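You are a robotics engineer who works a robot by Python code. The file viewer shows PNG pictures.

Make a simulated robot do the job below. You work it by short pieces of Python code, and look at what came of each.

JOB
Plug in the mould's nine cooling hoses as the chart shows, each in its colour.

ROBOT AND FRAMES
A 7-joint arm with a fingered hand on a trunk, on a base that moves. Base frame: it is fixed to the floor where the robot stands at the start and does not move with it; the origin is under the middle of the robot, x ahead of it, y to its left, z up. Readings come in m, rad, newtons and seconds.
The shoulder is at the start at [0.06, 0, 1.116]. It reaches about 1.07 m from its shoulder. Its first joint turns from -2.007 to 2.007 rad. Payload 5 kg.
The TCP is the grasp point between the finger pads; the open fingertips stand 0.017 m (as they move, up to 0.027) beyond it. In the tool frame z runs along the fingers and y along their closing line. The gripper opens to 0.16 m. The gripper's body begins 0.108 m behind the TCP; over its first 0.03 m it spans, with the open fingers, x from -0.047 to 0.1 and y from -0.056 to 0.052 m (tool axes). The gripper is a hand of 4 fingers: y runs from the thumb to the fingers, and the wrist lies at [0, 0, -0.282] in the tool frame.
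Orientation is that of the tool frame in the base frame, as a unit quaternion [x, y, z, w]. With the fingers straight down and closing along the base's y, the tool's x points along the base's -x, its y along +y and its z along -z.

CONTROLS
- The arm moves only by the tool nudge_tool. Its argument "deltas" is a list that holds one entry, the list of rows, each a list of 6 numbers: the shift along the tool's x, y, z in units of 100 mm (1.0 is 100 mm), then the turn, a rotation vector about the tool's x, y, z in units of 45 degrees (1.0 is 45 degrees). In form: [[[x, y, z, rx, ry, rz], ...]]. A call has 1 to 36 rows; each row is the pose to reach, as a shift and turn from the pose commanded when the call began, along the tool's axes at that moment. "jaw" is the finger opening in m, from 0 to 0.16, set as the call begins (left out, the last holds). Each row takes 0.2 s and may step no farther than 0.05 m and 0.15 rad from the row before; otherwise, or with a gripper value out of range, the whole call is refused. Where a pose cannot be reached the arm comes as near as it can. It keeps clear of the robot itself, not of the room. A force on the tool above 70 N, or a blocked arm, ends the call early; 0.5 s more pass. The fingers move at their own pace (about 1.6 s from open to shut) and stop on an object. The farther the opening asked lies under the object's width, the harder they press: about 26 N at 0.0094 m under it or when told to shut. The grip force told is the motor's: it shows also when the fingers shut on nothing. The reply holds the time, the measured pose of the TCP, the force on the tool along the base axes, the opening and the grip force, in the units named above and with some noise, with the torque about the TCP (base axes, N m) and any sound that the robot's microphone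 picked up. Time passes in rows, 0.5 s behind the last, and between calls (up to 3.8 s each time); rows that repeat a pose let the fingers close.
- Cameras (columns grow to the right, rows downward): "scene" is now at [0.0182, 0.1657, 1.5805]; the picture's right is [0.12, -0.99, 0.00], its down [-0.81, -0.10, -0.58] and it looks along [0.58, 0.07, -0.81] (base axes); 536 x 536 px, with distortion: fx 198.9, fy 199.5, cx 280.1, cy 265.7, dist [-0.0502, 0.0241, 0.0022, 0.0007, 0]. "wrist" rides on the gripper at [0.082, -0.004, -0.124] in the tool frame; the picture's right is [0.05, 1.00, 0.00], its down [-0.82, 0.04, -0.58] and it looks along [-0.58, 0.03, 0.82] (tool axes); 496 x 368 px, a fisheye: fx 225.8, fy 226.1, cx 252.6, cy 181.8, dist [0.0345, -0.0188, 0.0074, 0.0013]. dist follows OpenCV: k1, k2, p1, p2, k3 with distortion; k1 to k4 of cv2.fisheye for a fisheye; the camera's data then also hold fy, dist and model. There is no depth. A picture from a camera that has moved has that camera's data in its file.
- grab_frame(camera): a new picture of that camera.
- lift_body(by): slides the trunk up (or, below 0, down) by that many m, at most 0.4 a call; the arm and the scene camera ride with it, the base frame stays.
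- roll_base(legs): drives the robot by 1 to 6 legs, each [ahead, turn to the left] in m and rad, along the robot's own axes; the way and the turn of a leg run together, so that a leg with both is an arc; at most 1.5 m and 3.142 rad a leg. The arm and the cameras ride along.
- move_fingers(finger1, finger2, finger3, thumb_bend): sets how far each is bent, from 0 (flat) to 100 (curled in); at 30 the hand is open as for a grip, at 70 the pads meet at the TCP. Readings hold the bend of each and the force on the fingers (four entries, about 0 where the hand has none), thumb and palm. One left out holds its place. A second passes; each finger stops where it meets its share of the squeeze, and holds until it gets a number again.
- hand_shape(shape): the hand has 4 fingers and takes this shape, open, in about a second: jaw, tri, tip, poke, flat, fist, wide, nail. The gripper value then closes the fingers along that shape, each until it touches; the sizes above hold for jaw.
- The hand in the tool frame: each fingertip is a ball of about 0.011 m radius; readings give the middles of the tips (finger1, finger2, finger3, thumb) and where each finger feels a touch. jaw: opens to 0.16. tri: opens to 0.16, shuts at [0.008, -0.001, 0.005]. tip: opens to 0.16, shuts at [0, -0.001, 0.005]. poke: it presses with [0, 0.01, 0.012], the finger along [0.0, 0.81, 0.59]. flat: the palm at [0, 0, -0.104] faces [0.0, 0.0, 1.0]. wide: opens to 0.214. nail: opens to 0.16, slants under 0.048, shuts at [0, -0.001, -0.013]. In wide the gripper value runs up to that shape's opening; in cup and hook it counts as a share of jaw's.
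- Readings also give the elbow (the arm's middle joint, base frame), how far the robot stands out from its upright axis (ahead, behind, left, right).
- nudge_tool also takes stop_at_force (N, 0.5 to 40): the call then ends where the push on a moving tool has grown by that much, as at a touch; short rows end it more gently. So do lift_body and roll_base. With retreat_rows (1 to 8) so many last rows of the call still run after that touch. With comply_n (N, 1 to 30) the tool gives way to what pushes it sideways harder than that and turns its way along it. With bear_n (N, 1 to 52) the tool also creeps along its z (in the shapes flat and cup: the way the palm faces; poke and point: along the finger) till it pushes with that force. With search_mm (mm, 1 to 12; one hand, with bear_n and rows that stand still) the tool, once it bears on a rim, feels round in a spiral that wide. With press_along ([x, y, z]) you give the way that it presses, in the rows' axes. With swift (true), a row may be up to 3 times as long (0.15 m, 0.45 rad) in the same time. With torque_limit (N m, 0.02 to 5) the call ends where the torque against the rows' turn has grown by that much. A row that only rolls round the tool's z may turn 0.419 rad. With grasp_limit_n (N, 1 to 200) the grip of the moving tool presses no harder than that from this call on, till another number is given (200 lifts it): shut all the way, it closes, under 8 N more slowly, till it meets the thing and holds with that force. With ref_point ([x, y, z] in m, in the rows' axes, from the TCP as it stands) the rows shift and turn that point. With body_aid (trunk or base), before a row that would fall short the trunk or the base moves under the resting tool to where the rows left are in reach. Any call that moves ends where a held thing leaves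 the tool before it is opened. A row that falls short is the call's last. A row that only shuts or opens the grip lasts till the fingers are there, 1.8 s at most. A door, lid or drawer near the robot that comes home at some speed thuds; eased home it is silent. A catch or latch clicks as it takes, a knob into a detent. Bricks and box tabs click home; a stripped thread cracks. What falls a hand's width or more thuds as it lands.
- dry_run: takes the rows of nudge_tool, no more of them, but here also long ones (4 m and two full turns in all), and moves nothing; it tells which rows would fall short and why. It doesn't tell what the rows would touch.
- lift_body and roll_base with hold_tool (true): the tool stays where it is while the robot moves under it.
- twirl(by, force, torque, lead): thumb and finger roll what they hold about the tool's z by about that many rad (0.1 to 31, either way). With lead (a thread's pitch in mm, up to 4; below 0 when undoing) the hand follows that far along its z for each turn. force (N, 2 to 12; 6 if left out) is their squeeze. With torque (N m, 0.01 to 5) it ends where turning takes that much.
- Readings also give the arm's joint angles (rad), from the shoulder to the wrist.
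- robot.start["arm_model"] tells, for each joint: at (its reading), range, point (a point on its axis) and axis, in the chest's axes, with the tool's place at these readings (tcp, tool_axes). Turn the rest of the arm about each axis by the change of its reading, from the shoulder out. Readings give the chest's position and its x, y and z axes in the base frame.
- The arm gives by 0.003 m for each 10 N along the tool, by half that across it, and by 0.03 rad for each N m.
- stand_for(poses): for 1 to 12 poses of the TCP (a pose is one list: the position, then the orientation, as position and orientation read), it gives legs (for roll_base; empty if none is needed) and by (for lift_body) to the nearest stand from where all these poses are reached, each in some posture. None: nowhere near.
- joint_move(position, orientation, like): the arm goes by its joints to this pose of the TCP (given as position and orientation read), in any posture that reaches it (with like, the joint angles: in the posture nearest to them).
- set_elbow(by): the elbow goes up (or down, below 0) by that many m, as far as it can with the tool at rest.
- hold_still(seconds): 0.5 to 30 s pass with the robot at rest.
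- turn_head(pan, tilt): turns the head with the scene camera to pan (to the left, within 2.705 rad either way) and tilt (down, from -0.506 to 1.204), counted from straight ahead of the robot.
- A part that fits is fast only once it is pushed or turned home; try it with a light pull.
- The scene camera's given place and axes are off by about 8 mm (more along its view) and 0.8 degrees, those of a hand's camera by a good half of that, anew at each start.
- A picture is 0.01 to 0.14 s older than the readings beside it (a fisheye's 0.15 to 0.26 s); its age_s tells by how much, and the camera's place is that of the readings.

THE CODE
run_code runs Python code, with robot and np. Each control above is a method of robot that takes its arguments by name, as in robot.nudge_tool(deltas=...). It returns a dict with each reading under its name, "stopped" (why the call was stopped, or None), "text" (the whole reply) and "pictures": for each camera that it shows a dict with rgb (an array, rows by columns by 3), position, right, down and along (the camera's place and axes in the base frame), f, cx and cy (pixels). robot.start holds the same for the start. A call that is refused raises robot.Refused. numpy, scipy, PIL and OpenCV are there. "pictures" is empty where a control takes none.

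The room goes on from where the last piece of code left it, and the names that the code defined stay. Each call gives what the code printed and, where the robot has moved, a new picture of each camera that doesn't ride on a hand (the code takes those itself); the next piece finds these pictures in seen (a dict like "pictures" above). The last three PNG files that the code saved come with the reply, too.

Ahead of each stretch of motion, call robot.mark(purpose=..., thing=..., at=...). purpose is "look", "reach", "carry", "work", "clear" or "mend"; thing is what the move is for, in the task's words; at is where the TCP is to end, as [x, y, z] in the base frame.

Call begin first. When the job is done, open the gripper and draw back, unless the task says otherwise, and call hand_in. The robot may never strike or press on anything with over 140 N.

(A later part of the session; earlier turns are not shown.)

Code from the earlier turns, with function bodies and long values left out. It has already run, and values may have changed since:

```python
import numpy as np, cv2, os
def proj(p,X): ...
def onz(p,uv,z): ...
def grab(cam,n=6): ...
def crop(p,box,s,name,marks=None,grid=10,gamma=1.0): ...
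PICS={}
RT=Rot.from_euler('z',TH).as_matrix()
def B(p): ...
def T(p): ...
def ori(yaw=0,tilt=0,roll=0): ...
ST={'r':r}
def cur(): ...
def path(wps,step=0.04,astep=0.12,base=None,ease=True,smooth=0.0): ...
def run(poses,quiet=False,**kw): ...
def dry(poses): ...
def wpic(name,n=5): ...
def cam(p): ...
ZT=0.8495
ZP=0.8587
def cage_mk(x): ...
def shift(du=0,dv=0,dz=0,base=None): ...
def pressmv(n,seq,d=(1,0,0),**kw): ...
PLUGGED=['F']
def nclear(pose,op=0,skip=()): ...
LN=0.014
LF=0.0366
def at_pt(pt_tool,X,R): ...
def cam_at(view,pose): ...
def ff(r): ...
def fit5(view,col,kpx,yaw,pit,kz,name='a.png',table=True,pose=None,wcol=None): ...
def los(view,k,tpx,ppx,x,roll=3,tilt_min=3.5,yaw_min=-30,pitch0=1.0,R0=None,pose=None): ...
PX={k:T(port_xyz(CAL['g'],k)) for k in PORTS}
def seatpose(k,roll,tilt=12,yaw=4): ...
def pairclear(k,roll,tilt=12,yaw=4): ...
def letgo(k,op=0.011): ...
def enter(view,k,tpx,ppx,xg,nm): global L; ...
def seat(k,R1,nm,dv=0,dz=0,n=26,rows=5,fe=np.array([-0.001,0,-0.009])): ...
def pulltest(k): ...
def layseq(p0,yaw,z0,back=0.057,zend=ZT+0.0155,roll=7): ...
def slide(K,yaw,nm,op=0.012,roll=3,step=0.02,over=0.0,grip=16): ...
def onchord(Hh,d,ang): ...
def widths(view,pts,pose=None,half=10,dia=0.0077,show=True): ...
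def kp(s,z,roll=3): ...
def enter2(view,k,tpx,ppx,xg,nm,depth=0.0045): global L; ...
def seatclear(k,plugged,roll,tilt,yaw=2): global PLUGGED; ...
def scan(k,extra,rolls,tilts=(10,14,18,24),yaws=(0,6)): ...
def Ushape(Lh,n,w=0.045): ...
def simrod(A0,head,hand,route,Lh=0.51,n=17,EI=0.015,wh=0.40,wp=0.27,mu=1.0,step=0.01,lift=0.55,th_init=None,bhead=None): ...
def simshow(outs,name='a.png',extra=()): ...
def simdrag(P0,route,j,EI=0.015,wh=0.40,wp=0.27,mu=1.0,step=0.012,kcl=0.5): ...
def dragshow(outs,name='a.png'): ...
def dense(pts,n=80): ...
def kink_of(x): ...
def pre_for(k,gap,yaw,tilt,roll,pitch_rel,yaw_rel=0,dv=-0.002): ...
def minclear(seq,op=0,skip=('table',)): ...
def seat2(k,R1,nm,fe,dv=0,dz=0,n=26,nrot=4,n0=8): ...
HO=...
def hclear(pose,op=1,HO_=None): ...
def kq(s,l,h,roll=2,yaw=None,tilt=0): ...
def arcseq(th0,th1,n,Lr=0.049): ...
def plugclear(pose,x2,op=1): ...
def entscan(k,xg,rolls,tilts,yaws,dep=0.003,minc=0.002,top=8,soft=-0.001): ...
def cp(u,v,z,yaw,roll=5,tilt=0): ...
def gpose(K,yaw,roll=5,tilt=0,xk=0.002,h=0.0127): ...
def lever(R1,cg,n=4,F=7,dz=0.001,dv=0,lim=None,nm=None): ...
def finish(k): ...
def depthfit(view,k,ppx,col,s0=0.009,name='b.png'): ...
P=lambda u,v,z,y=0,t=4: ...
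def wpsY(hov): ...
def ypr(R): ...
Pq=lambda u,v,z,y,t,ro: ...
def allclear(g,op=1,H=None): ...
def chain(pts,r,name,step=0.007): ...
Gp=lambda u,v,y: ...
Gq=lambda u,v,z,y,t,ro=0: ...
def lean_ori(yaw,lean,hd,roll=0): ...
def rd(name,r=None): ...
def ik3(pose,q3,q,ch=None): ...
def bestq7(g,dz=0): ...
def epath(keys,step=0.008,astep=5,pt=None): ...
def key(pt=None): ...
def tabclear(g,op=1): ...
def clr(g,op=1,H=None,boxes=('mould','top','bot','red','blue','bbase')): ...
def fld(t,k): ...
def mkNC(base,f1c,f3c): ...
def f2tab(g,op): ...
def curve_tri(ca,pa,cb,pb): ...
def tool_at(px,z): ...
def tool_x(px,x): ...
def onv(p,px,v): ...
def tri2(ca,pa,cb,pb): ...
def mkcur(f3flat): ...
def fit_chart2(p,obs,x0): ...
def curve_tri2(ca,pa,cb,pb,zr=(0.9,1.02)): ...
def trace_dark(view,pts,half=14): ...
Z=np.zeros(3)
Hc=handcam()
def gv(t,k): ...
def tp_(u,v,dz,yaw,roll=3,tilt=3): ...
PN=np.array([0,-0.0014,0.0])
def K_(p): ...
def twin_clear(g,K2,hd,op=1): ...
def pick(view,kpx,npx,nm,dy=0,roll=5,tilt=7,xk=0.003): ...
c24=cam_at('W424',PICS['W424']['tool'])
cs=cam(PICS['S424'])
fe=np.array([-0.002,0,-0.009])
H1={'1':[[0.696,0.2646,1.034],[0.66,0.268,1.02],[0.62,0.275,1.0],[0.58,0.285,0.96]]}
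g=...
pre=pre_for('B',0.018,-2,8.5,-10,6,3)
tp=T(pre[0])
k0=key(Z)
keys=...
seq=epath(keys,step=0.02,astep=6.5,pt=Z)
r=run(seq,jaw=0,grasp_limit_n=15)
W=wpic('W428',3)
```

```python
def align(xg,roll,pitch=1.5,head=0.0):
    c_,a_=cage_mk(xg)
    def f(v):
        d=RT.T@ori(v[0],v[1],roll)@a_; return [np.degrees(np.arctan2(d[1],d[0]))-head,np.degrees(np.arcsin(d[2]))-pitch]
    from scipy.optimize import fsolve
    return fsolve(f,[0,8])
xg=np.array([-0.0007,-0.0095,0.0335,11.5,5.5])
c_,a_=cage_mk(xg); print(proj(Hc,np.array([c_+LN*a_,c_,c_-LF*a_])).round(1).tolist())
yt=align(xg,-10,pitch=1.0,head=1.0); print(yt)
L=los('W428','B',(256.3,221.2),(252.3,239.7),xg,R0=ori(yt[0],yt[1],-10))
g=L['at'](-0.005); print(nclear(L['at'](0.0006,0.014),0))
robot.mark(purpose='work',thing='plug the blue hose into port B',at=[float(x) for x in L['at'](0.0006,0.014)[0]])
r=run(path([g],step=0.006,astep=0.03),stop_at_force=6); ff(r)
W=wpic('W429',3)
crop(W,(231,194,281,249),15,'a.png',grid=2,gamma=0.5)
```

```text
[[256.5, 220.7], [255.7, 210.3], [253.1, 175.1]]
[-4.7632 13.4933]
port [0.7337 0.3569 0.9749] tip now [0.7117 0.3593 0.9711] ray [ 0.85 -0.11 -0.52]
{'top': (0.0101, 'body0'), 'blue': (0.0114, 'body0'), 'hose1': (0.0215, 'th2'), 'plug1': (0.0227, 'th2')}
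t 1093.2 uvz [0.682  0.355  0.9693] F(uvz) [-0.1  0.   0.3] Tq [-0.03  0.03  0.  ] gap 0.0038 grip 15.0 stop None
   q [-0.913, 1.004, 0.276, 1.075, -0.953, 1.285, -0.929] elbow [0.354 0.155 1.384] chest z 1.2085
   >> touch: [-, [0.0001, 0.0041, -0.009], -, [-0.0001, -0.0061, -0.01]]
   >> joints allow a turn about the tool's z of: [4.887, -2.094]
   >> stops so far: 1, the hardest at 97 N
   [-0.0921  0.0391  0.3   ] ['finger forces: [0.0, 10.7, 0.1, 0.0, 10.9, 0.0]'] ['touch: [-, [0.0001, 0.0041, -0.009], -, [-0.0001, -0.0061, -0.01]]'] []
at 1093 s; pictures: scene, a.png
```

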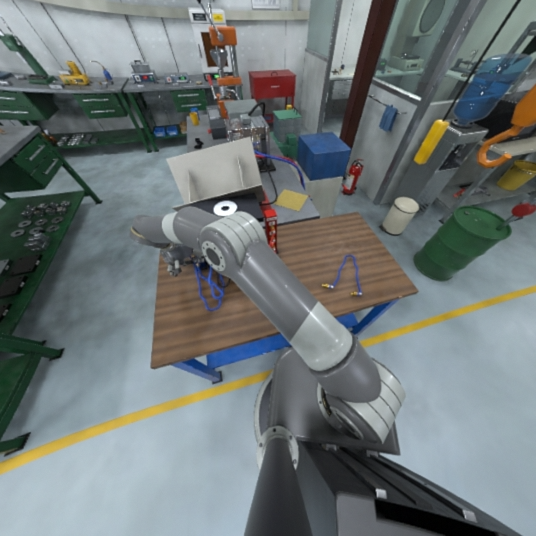

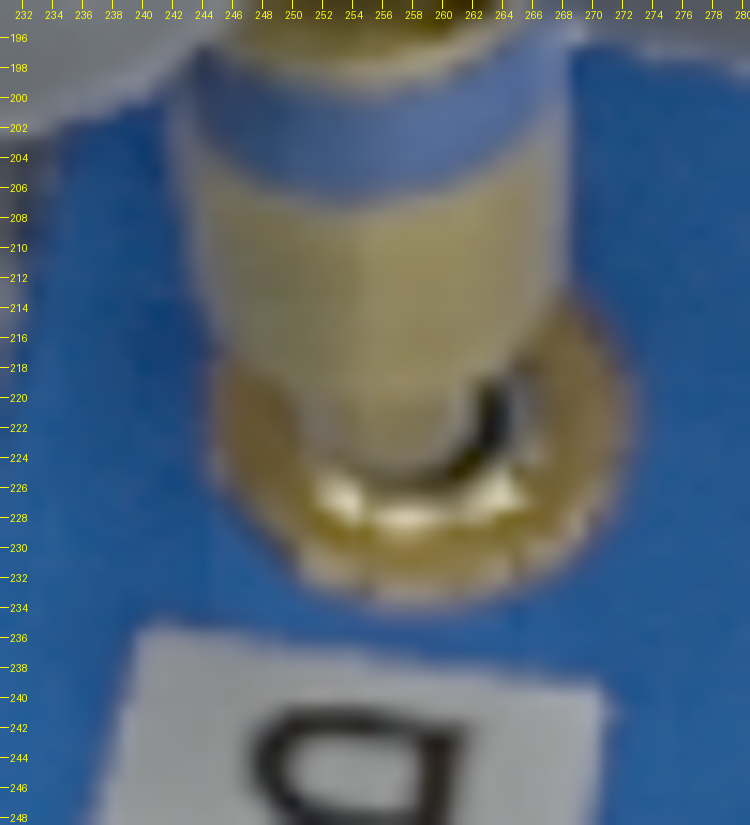

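```python
e=enter2('W429','B',(256.3,221.0),(258.6,221.6),xg,'W430',0.004)
```

```text
port [0.7337 0.3588 0.975 ] tip now [0.7287 0.3576 0.9778] ray [ 0.85 -0.11 -0.52]
{'top': (0.0194, 'body0'), 'blue': (0.0213, 'body0'), 'hose1': (0.0233, 'th2'), 'plug1': (0.0286, 'th2')}
t 1094.5 uvz [0.69   0.3563 0.9641] F(uvz) [-4.6 -0.1 -0.5] Tq [-0.   -0.03  0.05] gap 0.0038 grip 14.9 stop None
   q [-0.913, 1.031, 0.272, 1.031, -0.953, 1.302, -0.953] elbow [0.357 0.158 1.374] chest z 1.2085
   >> touch: [-, [0.0003, 0.004, -0.0084], -, [0.0, -0.0063, -0.0108]]
   >> joints allow a turn about the tool's z of: [4.887, -2.094]
   >> stops so far: 1, the hardest at 97 N
   [-4.6085 -0.1079 -0.5   ] ['finger forces: [0.0, 10.8, 0.0, 0.0, 11.4, 0.0]'] ['touch: [-, [0.0003, 0.004, -0.0084], -, [0.0, -0.0063, -0.0108]]'] []
tip [ 0.0017 -0.0007 -0.0006]
at 1095 s; pictures: scene, a.png
```

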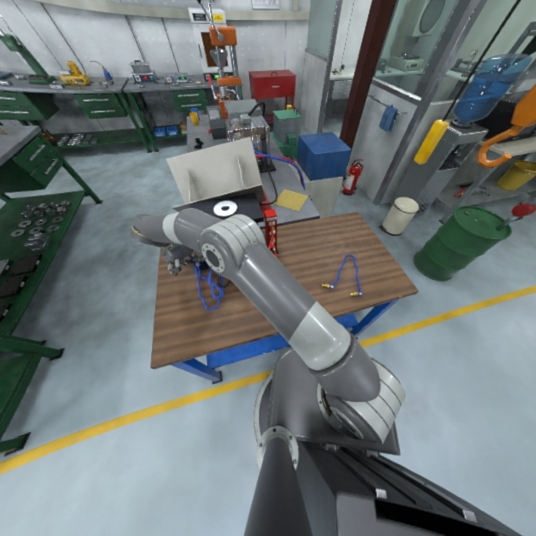

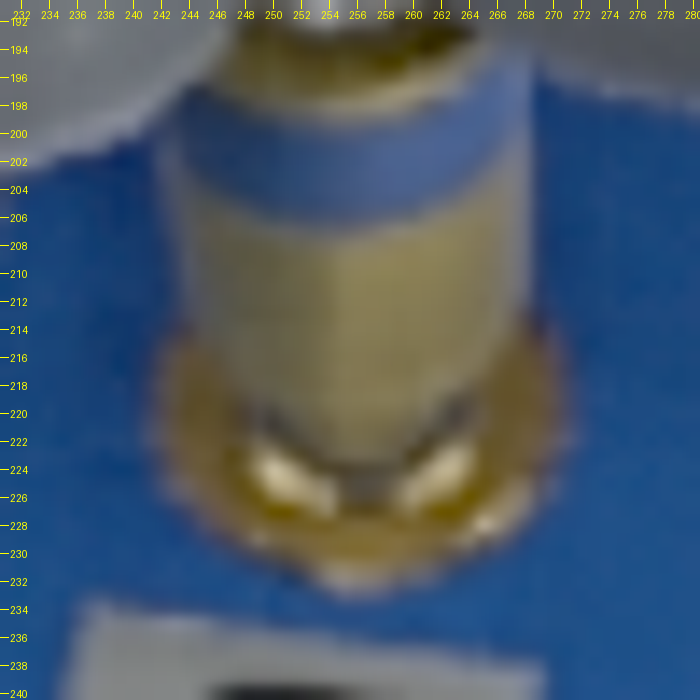

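```python
fe=np.array([-0.002,-0.0005,-0.0095]); Xf=T(cur()[0]+cur()[1]@fe); print(Xf,L['Pp'])
dv=L['Pp'][1]-Xf[1]; dz=L['Pp'][2]-Xf[2]+0.0012
seq=[shift(0,dv*f,dz*f) for f in (0.4,0.8,1,1,1)]
r=pressmv(12,seq,grasp_limit_n=25); ff(r); Xf=T(cur()[0]+cur()[1]@fe); print(Xf)
F=RT.T@np.array(r['force'])
if Xf[0]>0.6925 and abs(F[1])<5 and abs(F[2])<5:
    seq=[shift(0,(L['Pp'][1]-Xf[1])*0.6,(L['Pp'][2]-Xf[2])*0.6)]*6
    r=pressmv(26,seq); ff(r); print(T(cur()[0]+cur()[1]@fe))
W=wpic('W431',2)
crop(W,(225,165,285,245),10,'a.png',grid=5,gamma=0.5)
```

```text
[0.6898 0.3576 0.9737] [0.7337 0.3588 0.975 ]
   (ended 0.0026 m, 0.004 rad off the last row)
t 1095.9 uvz [0.695  0.3584 0.9654] F(uvz) [-8.4 -1.  -1.3] Tq [-0.01 -0.07 -0.03] gap 0.003 grip 25.2 stop None
   q [-0.916, 1.047, 0.269, 0.997, -0.955, 1.321, -0.97] elbow [0.358 0.159 1.368] chest z 1.2086
   >> touch: [-, [0.0, 0.0037, -0.0095], -, [-0.0022, -0.0079, -0.0089]]
   >> joints allow a turn about the tool's z of: [4.887, -2.094]
   >> stops so far: 1, the hardest at 97 N
   [-9.764  -1.5045 -1.    ] ['finger forces: [0.1, 16.5, 0.0, 0.0, 22.8, 0.1]'] ['touch: [-, [0.0, 0.0037, -0.0095], -, [-0.0022, -0.0079, -0.0089]]'] []
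[0.6948 0.3596 0.975 ]
   (ended 0.0045 m, 0.007 rad off the last row)
t 1097.6 uvz [0.6992 0.3587 0.9668] F(uvz) [-20.4  -2.5   0.3] Tq [ 0.05 -0.15 -0.19] gap 0.0033 grip 13.8 stop None
   q [-0.92, 1.073, 0.265, 0.942, -0.953, 1.353, -1.0] elbow [0.362 0.165 1.359] chest z 1.2086
   >> touch: [-, [-0.001, 0.0027, -0.0074], -, [-0.0056, -0.0083, -0.004]]
   >> joints allow a turn about the tool's z of: [4.712, -1.92]
   >> heard: snap
   >> stops so far: 1, the hardest at 97 N
   [-26.4551  -4.74     1.5   ] ['finger forces: [0.0, 7.6, 0.1, 0.0, 29.3, 0.1]'] ['touch: [-, [-0.001, 0.0027, -0.0074], -, [-0.0056, -0.0083, -0.004]]'] ['heard: snap']
[0.6991 0.3599 0.9764]
at 1098 s; pictures: scene, a.png
```

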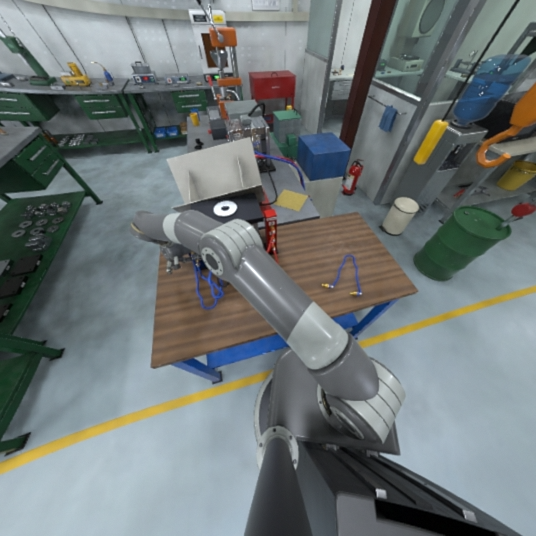

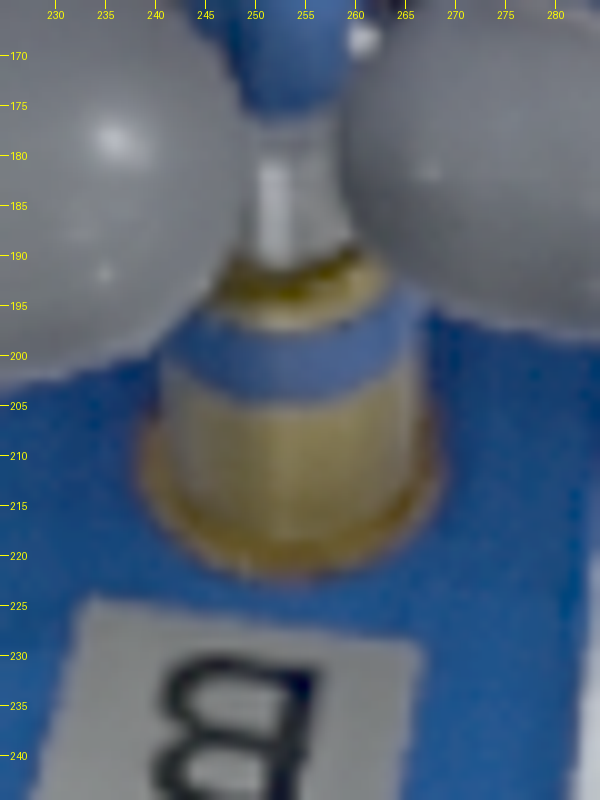

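```python
ok=finish('B'); print(ok,PLUGGED)
ST['cmd']=cur()
r=run([shift(-0.002,0,0),shift(-0.005,0,0.001)],jaw=0.017,grasp_limit_n=18); ff(r)
S=grab('scene',5); cs=cam(S); PICS['S432']=S
crop(S,(310,245,375,305),14,'a.png',grid=5,gamma=0.8)
crop(S,(170,235,260,320),10,'c.png',grid=5,gamma=0.8)
W=wpic('W432',2)
crop(W,(0,0,496,368),2,'b.png',grid=20,gamma=0.8)
```

```text
[3.0609 3.3721 0.9   ] ['finger forces: [0.0, 8.8, 0.0, 0.0, 5.9, 0.0]'] ['touch: [-, [-0.0002, 0.0037, -0.0082], -, [-0.0012, -0.0073, -0.0085]]'] []
pull 3.1 N, hand moved [-0.0002 -0.0043  0.0014]
   (ended 0.0006 m, 0.003 rad off the last row)
t 1100.0 uvz [0.6845 0.3543 0.9672] F(uvz) [-0.9  0.2 -1.2] Tq [0.   0.01 0.02] gap 0.0 grip 2.4 stop stopped in row 3: the held thing left the tool; the commanded pose is now the measured one
   q [-0.915, 1.012, 0.271, 1.061, -0.949, 1.29, -0.939] elbow [0.351 0.157 1.383] chest z 1.21
   >> joints allow a turn about the tool's z of: [4.887, -2.094]
   >> stops so far: 1, the hardest at 97 N
   >> stopped in row 3: the held thing left the tool; the commanded pose is now the measured one
   [-0.9066  0.1676 -1.2   ] ['finger forces: [0.0, 0.0, 0.0, 0.0, 0.0, 0.0]'] [] []
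True ['F', '12', '11', '8', '9', '10', '5', 'E', '4', '7', 'D', '6', '3', 'C', '1', 'B']
t 1101.0 uvz [0.6824 0.354  0.9686] F(uvz) [ 0.1 -0.   0.4] Tq [-0.01  0.01  0.03] gap 0.014 grip 0.1 stop None
   q [-0.913, 1.0, 0.271, 1.08, -0.948, 1.279, -0.927] elbow [0.35  0.156 1.387] chest z 1.21
   >> joints allow a turn about the tool's z of: [4.887, -2.094]
   >> stops so far: 1, the hardest at 97 N
   [ 0.0921 -0.0391  0.4   ] ['finger forces: [0.0, 0.0, 0.1, 0.0, 0.0, 0.0]'] [] []
at 1101 s; pictures: scene, a.png, c.png, b.png
```

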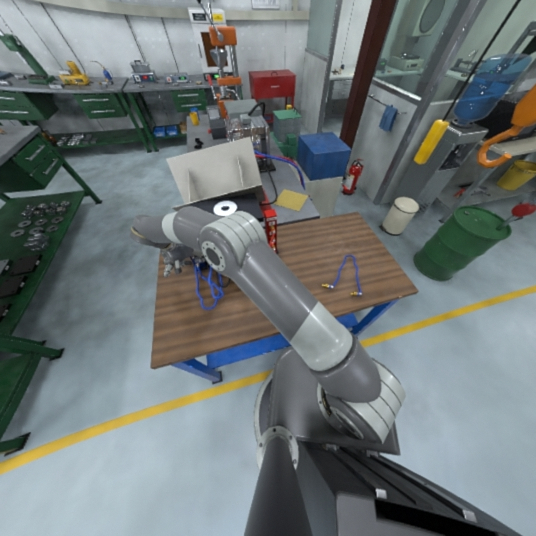

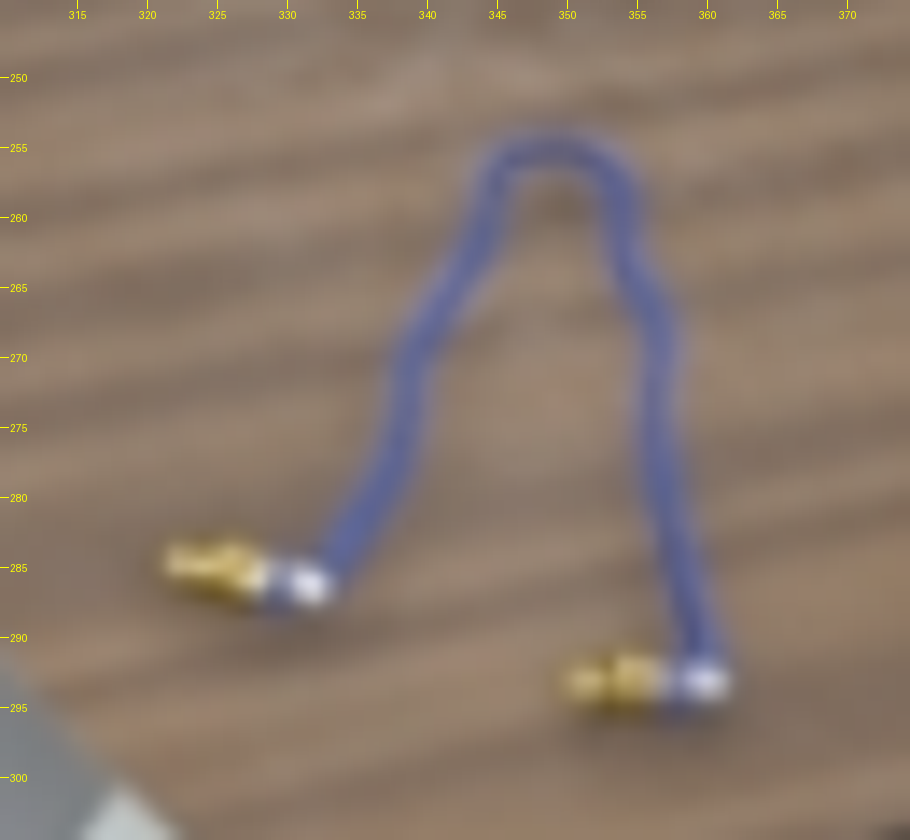

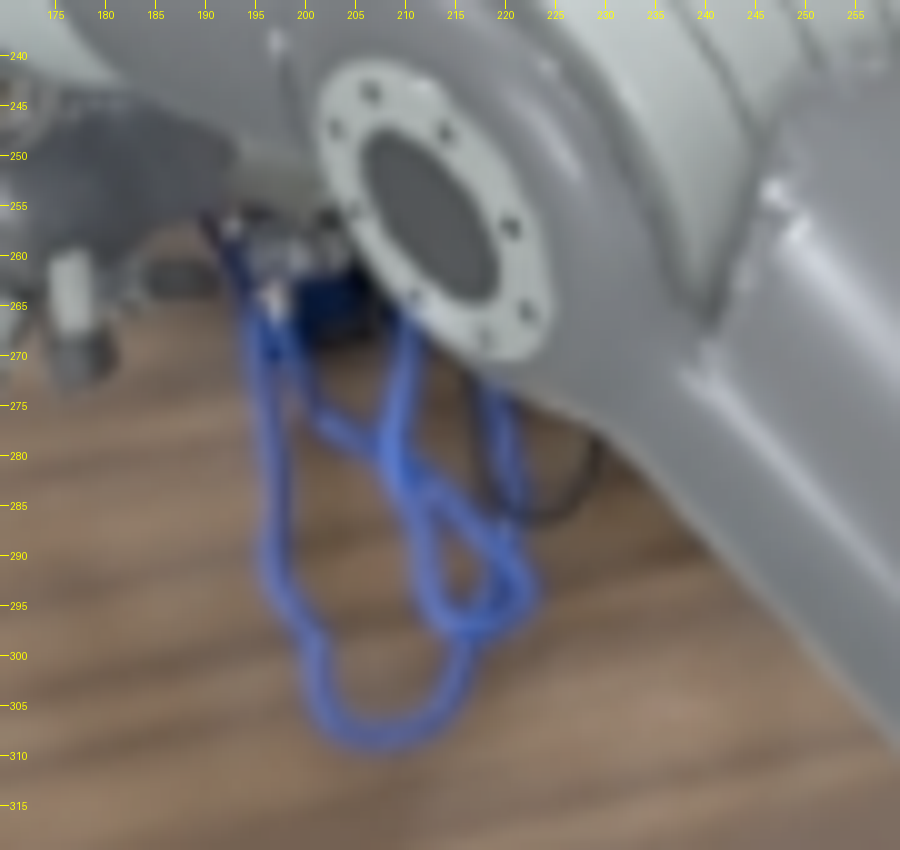

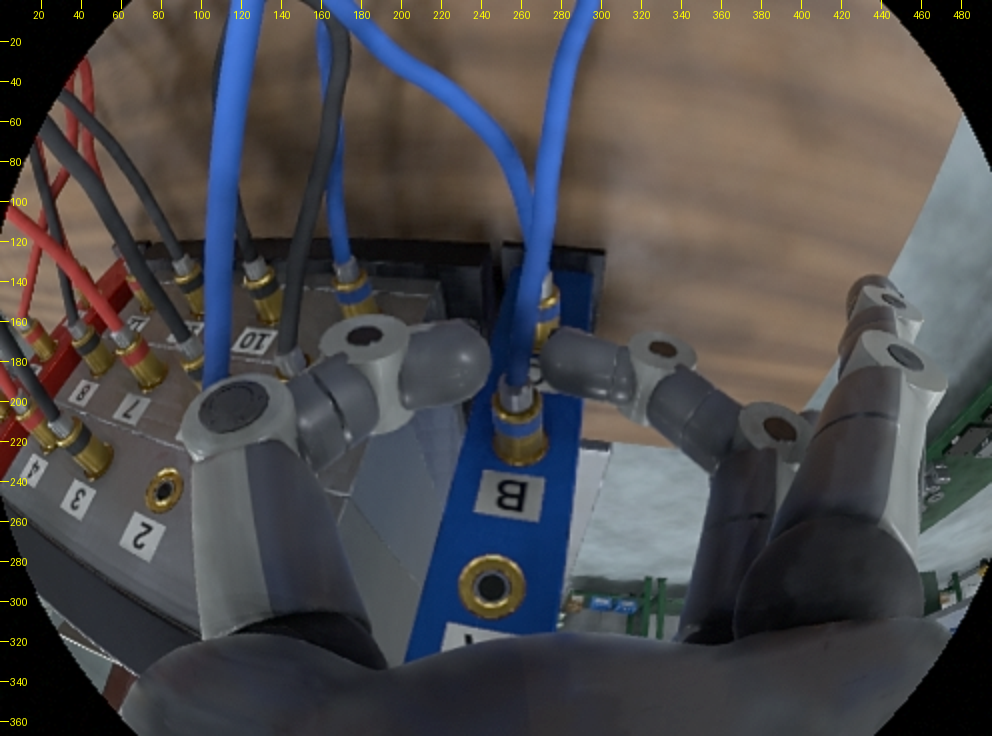

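```python
pts=[T(onz(cs,np.array(p,float),ZT+0.004))[:2] for p in ((345,258),(346.2,255.8),(349,255.3),(352,256),(354,259))]; print(np.round(pts,4))
ap=pts[2]; hd=np.degrees(np.arctan2(*(pts[3]-pts[1])[::-1])); print(ap,hd)
g0=tp_(ap[0],ap[1],0.0,hd,roll=5,tilt=3)
robot.mark(purpose='reach',thing='last blue hose, at its bend',at=[float(x) for x in g0[0]])
ST['cmd']=cur(); k0=key(Z)
keys=[k0,[0.668,0.36,1.0,-5,13,-10],[0.61,0.37,1.09,-10,10,-6],[0.51,0.2,1.12,-30,6,0],[0.48,-0.1,1.08,-65,4,3],[0.57,-0.34,0.96,hd+8,3,5],[ap[0],ap[1],ZT+0.035,hd,3,5]]
seq=epath(keys,step=0.04,astep=7,pt=Z); d=dry(seq+[g0]); print(len(seq),d['text'][:30])
Hc_={k:HO[k] for k in ('1','4','7','E')}
print([round(min(v[0] for v in clr(s,1,Hc_)[1].values()),3) for s in seq[:14]])
r=run(seq); ff(r)
W=wpic('W433',3); c=cam_at('W433',W['tool'])
crop(W,(150,70,330,230),5,'a.png',grid=10,gamma=0.7,marks=proj(c,B(np.array([ap[0],ap[1],ZT+0.004]))))
```

```text
[[ 0.5889 -0.3667]
 [ 0.6004 -0.3797]
 [ 0.5993 -0.3958]
 [ 0.5907 -0.409 ]
 [ 0.5699 -0.4095]]
[ 0.5993 -0.3958] -108.25354419883378
28 every row is in reach
fingerti
[0.014, 0.029, 0.053, 0.086, 0.103, 0.11, 0.114, 0.124, 0.117, 0.114, 0.117, 0.134, 0.112, 0.094]
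t 1107.1 uvz [ 0.6015 -0.3967  0.8831] F(uvz) [ 1.1 -0.3 -0.1] Tq [0.   0.03 0.  ] gap 0.0158 grip 0.1 stop None
   q [0.099, 0.913, -0.131, 1.452, -0.082, 0.799, -0.56] elbow [ 0.34  -0.187  1.415] chest z 1.21
   >> joints allow a turn about the tool's z of: [4.538, -2.967]
   >> stops so far: 1, the hardest at 97 N
   [ 1.0516 -0.3378 -0.1   ] ['finger forces: [0.0, 0.1, 0.1, 0.0, 0.0, 0.0]'] [] []
at 1107 s; pictures: scene, a.png
```

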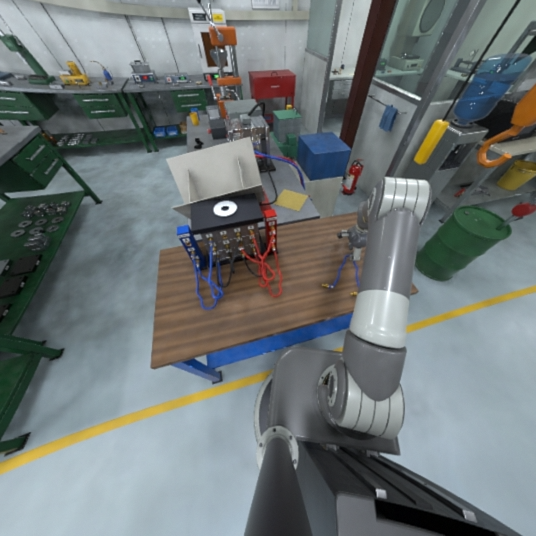

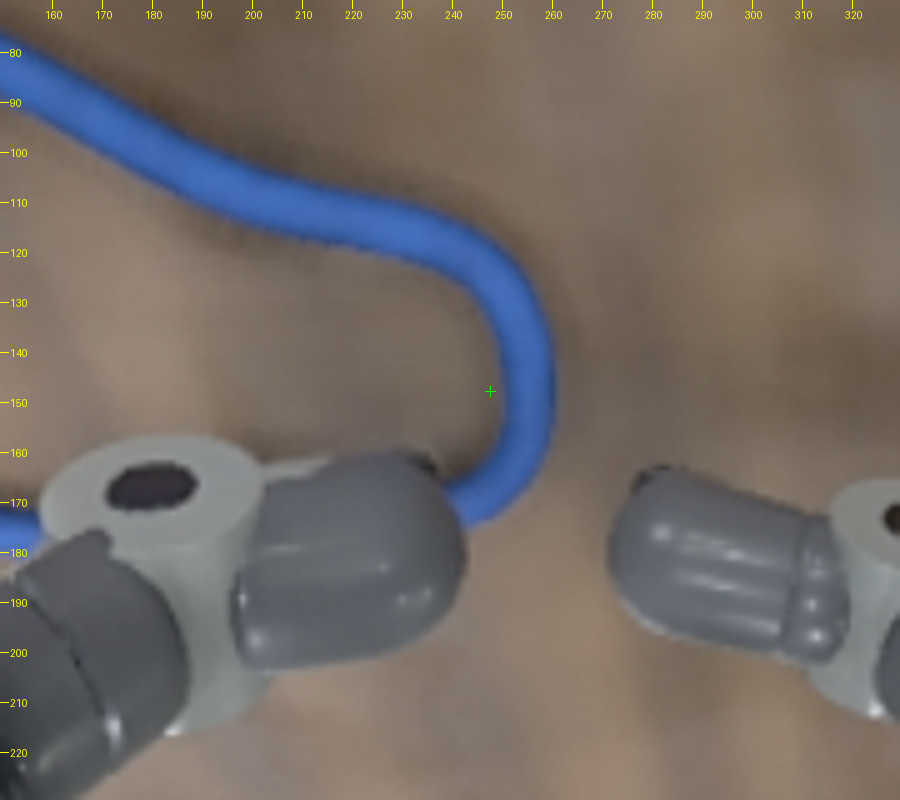

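```python
ap=T(onz(c,np.array([255,143.]),ZT+0.004))[:2]; print(ap,np.linalg.norm(onz(c,np.array([230,115.]),ZT+0.004)-onz(c,np.array([230,174.]),ZT+0.004)))
ST['cmd']=cur()
g0=tp_(ap[0],ap[1],-0.001,-106,roll=4.5,tilt=2)
r=run(path([shift(0,0,0.018,base=g0),g0],step=0.008,astep=0.05),stop_at_force=5); ff(r)
W=wpic('W434',2); crop(W,(170,100,330,240),5.5,'a.png',grid=10,gamma=0.7)
if T(cur()[0])[2]<ZT+0.0022:
    g=ST['cmd']; r=run([g],jaw=0,grasp_limit_n=18); ff(r); print(r['finger_gap'],r['fingertips'])
```

```text
[ 0.6058 -0.3936] 0.051190015149000546
t 1109.0 uvz [ 0.6062 -0.3939  0.8492] F(uvz) [0.5 0.8 2.1] Tq [0.05 0.03 0.04] gap 0.0162 grip 0.0 stop None
   q [0.115, 0.977, -0.106, 1.424, -0.075, 0.759, -0.585] elbow [ 0.353 -0.194  1.391] chest z 1.21
   >> touch: [-, -, -, [0.0005, -0.0223, -0.0018]]
   >> joints allow a turn about the tool's z of: [4.363, -2.967]
   >> stops so far: 1, the hardest at 97 N
   [0.5358 0.7503 2.1   ] ['finger forces: [0.0, 0.0, 0.0, 0.1, 2.4, 0.0]'] ['touch: [-, -, -, [0.0005, -0.0223, -0.0018]]'] []
t 1110.3 uvz [ 0.6059 -0.3942  0.8505] F(uvz) [-0.6  0.1  2.8] Tq [-0.    0.02 -0.01] gap 0.0001 grip 18.0 stop None
   q [0.115, 0.976, -0.106, 1.426, -0.075, 0.759, -0.585] elbow [ 0.352 -0.196  1.394] chest z 1.21
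   >> touch: [-, -, -, [0.0012, -0.0155, -0.0007]]
   >> joints allow a turn about the tool's z of: [4.363, -2.967]
   >> stops so far: 1, the hardest at 97 N
   [-0.5914  0.1424  3.    ] ['finger forces: [0.0, 0.0, 0.1, 0.0, 0.5, 0.1]'] ['touch: [-, -, -, [0.0012, -0.0155, -0.0007]]'] []
0.0001 [[0.0298, 0.122, -0.0122], [0.0005, 0.0094, -0.0109], [-0.0302, 0.1208, -0.0125], [0.0004, -0.0138, -0.0132]]
at 1111 s; pictures: scene, a.png
```

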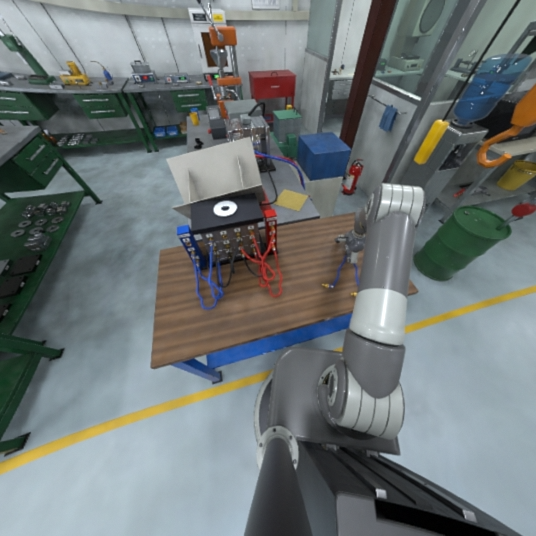

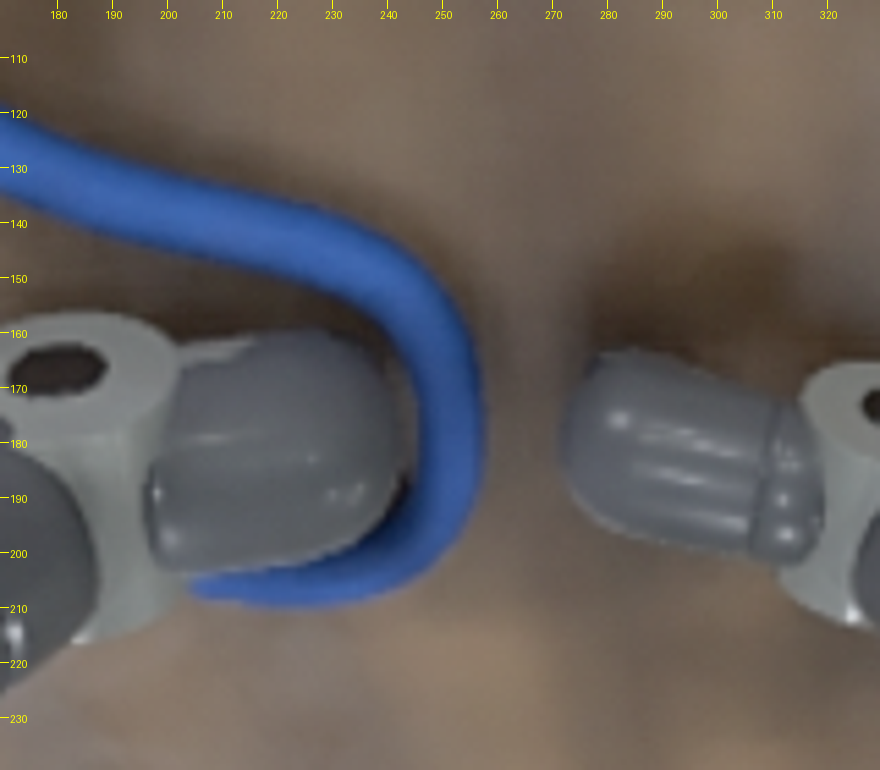

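```python
robot.mark(purpose='carry',thing='last blue hose, to the table left of the blue manifold',at=[float(x) for x in B(np.array([0.38,0.47,ZT+0.01]))])
k0=key(PN)
keys=[k0,[0.603,-0.392,0.88,-106,2,5],[0.58,-0.38,0.96,-105,1,4],[0.515,-0.34,1.065,-102,0,3],[0.455,-0.30,1.15,-100,0,3],[0.44,-0.27,1.21,-98,0,3]]
seq=epath(keys,step=0.025,pt=PN); d=dry(seq); print(len(seq),d['text'][:30])
r=run(seq); ff(r); print(r['fingertips'])
W=wpic('W435',1); crop(W,(0,0,496,368),2,'a.png',grid=20,gamma=0.8)
```

```text
19 every row is in reach
fingerti
t 1115.0 uvz [ 0.4394 -0.268   1.209 ] F(uvz) [-0.5 -0.6 -1.8] Tq [-0.01 -0.04  0.  ] gap 0.0001 grip 18.4 stop None
   q [0.089, 0.051, -0.094, 1.881, -0.36, 1.365, -0.834] elbow [ 0.106 -0.055  1.593] chest z 1.21
   >> joints allow a turn about the tool's z of: [3.84, -2.094]
   >> stops so far: 1, the hardest at 97 N
   [-0.4576 -0.5662 -1.8   ] ['finger forces: [0.0, 0.1, 0.1, 0.0, 0.0, 0.0]'] [] []
[[0.031, 0.0952, 0.0039], [0.0005, 0.0094, -0.0109], [-0.0297, 0.0944, 0.0045], [0.0004, -0.0138, -0.0132]]
at 1116 s; pictures: scene, a.png
```

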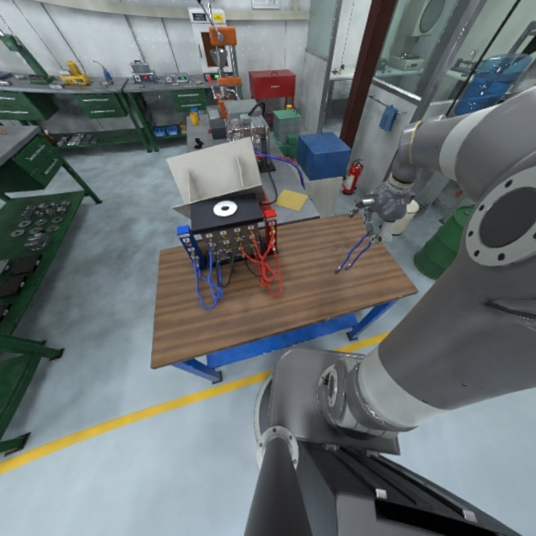

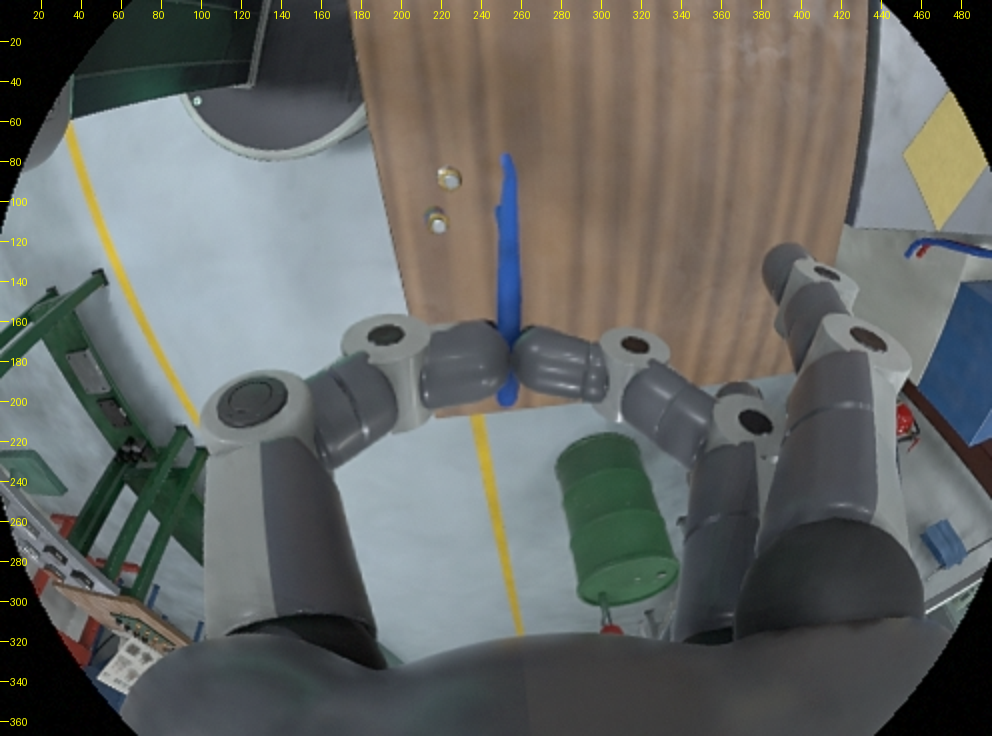

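```python
k0=key(PN)
keys=[k0,[0.45,-0.05,1.24,-95,0,3],[0.45,0.25,1.24,-92,0,4],[0.48,0.44,1.22,-90,0,7],[0.58,0.475,1.19,-90,0,12],[0.665,0.475,1.165,-90,0,17]]
seq=epath(keys,step=0.03,pt=PN); d=dry(seq); print(len(seq),d['text'][:300])
if d['text'].startswith('every'):
    r=run(seq); ff(r); print(r['fingertips'])
    W=wpic('W436',1); c=cam_at('W436',W['tool']); crop(W,(0,0,496,368),2,'a.png',grid=20,gamma=0.8)
    S=grab('scene',1); cs=cam(S); PICS['S436']=S; crop(S,(110,200,230,320),7,'b.png',grid=10,gamma=0.8)
```

```text
32 every row is in reach
fingertips at the last pose, as now bent (base frame): [[0.499, 0.762, 1.188], [0.431, 0.701, 1.177], [0.522, 0.707, 1.188], [0.41, 0.692, 1.172]]
t 1126.7 uvz [0.6662 0.4781 1.164 ] F(uvz) [ 0.3 -0.6 -1.6] Tq [ 0.01 -0.    0.02] gap 0.0001 grip 17.8 stop None
   q [-1.016, 0.951, 0.422, 0.686, -1.065, 1.63, 0.417] elbow [0.32  0.184 1.402] chest z 1.21
   >> joints allow a turn about the tool's z of: [2.618, -3.316]
   >> stops so far: 1, the hardest at 97 N
   [ 0.304  -0.5636 -1.6   ] ['finger forces: [0.1, 0.1, 0.0, 0.0, 0.0, 0.1]'] [] []
[[0.031, 0.0952, 0.0039], [0.0005, 0.0094, -0.0109], [-0.0297, 0.0944, 0.0045], [0.0004, -0.0138, -0.0132]]
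at 1128 s; pictures: scene, a.png, b.png
```

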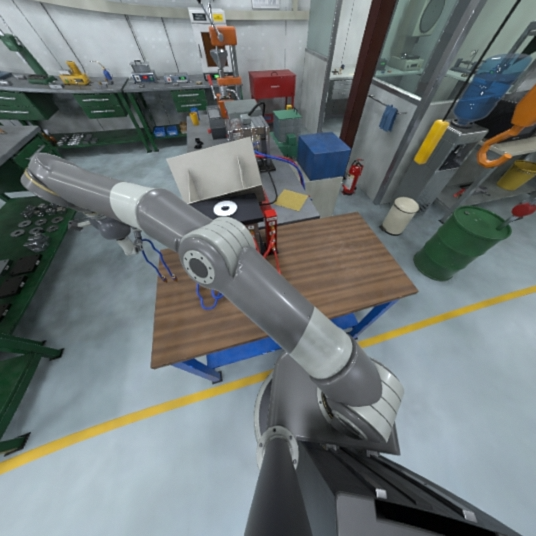

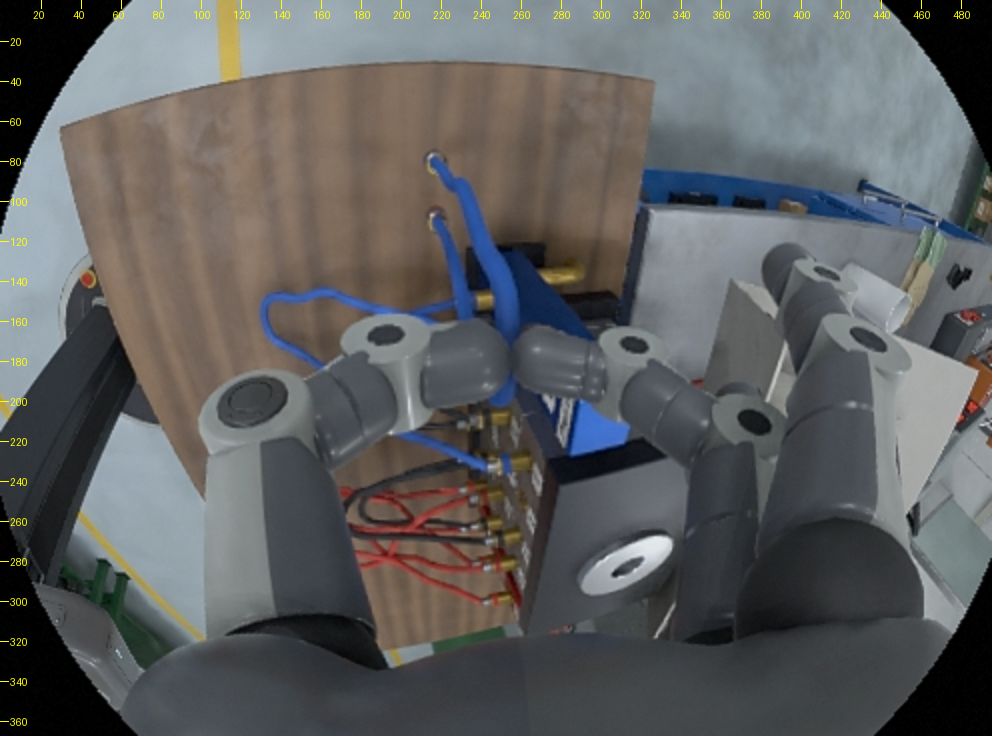

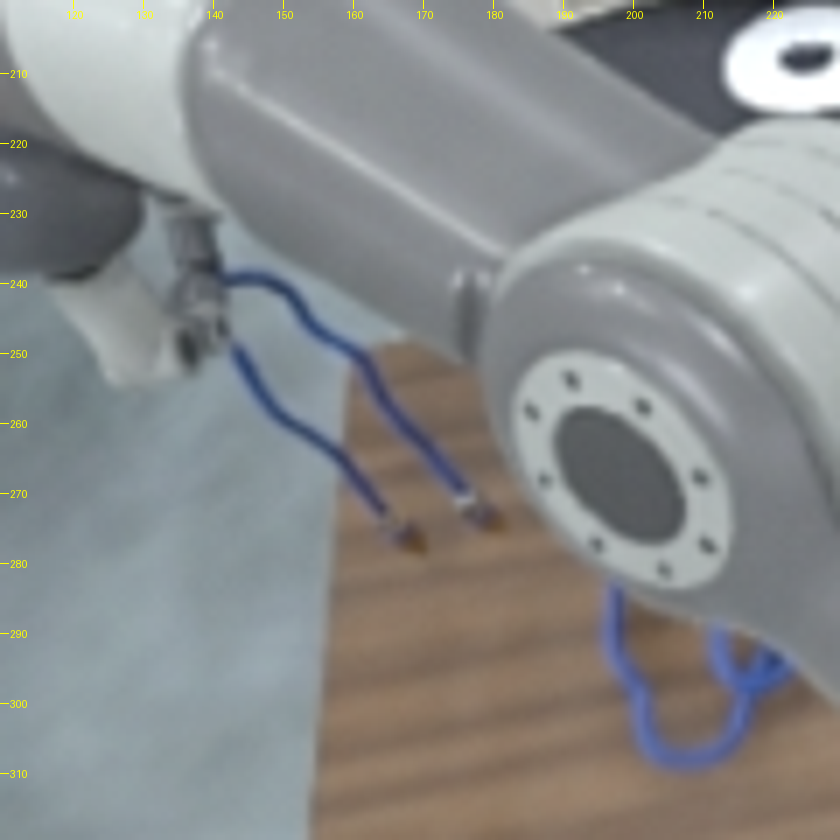

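```python
print(tri2(c,(216,79),cs,(165,274)),tri2(c,(216,107.5),cs,(176,271)))
ST['cmd']=cur(); k0=key(PN)
# noses touch with the bend at about z 1.138; then an arc about the kinks as they settle at u 0.61
keys=[k0,[0.667,0.472,1.138,-90,0,17],[0.635,0.472,1.128,-90,0,16],[0.585,0.472,1.098,-90,0,14],[0.50,0.472,1.055,-90,0,12],[0.425,0.472,0.985,-90,0,10],[0.385,0.472,0.915,-90,0,10],[0.372,0.472,ZT+0.018,-90,0,10]]
seq=epath(keys,step=0.018,pt=PN); d=dry(seq); print(len(seq),d['text'][:30])
r=run(seq); ff(r); print(r['fingertips'])
W=wpic('W437',1); c=cam_at('W437',W['tool']); crop(W,(0,0,496,368),2,'a.png',grid=20,gamma=0.8)
S=grab('scene',2); cs=cam(S); PICS['S437']=S; crop(S,(130,250,240,360),8,'b.png',grid=10,gamma=0.8)
```

```text
(array([0.6793, 0.4962, 0.9339]), np.float64(0.0017)) (array([0.6796, 0.4492, 0.9348]), np.float64(0.0052))
27 every row is in reach
fingerti
t 1138.3 uvz [0.3705 0.4714 0.8682] F(uvz) [ 0.7  0.3 -0.5] Tq [0.02 0.01 0.01] gap 0.0001 grip 18.3 stop None
   q [-1.133, 0.866, 0.45, 1.737, -1.044, 0.784, 1.508] elbow [0.279 0.202 1.433] chest z 1.2101
   >> joints allow a turn about the tool's z of: [2.269, -4.538]
   >> stops so far: 1, the hardest at 97 N
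   [ 0.6556  0.2649 -0.5   ] ['finger forces: [0.1, 0.1, 0.0, 0.0, 0.0, 0.1]'] [] []
[[0.031, 0.0952, 0.0039], [0.0005, 0.0094, -0.0109], [-0.0297, 0.0944, 0.0045], [0.0004, -0.0138, -0.0132]]
at 1138 s; pictures: scene, a.png, b.png
```

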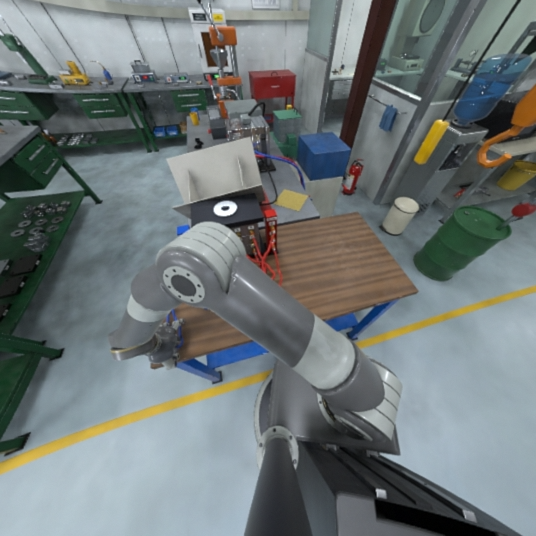

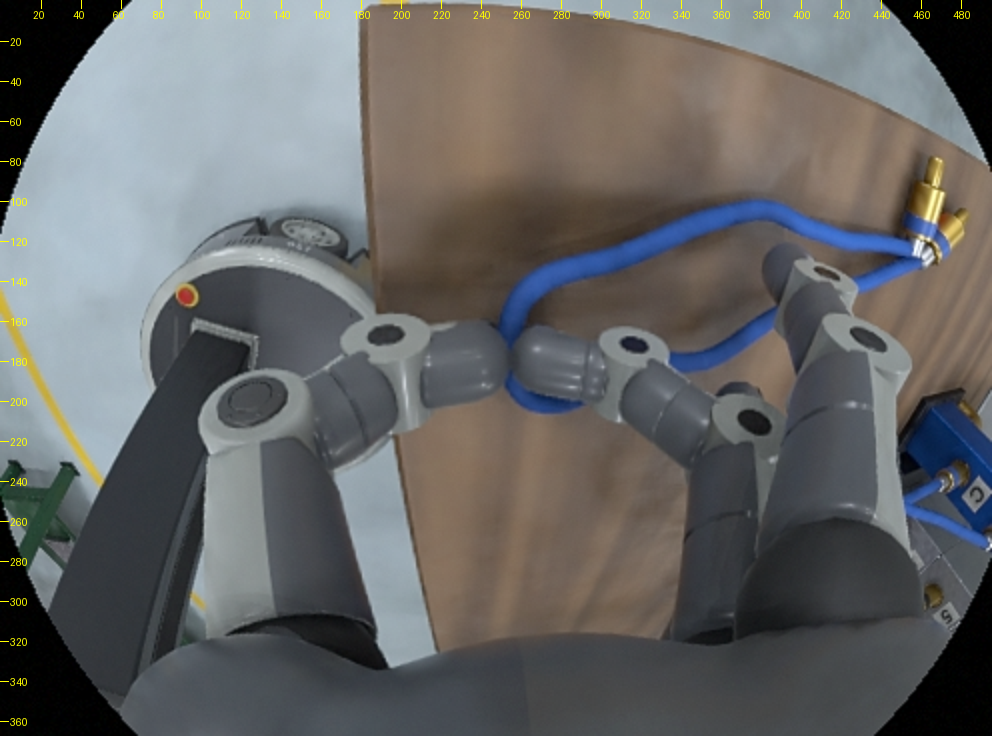

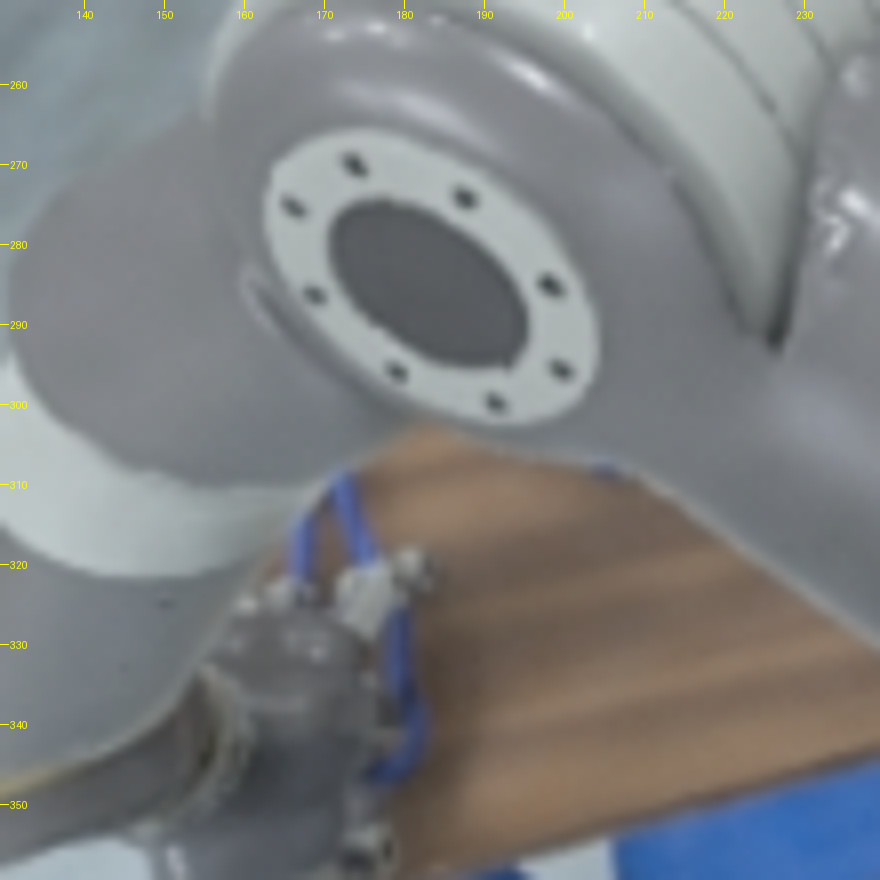

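```python
W=wpic('W438',3); c=cam_at('W438',W['tool']); crop(W,(420,65,496,155),10,'a.png',grid=5,gamma=0.8)
for nm,k_,n_ in (('left',(458.5,126),(467,80)),('right',(461,131),(480.5,106))):
    a=T(onz(c,np.array(k_,float),ZP)); b=T(onz(c,np.array(n_,float),ZP)); print(nm,a.round(3),b.round(3),np.degrees(np.arctan2(*(b-a)[1::-1])).round(0),np.linalg.norm(b-a).round(3))
print([T(onz(c,np.array(p,float),ZT+0.006)).round(3)[:2].tolist() for p in ((420,118),(385,104),(320,122),(275,137))])
print([T(onz(c,np.array(p,float),ZT+0.006)).round(3)[:2].tolist() for p in ((432,142),(385,161),(350,180),(275,203))])
```

```text
left [0.592 0.51  0.859] [0.579 0.559 0.859] 105.0 0.051
right [0.602 0.504 0.859] [0.629 0.538 0.859] 51.0 0.044
[[0.522, 0.51], [0.473, 0.518], [0.418, 0.5], [0.386, 0.489]]
[[0.555, 0.487], [0.494, 0.466], [0.459, 0.448], [0.392, 0.43]]
at 1138 s; pictures: a.png
```

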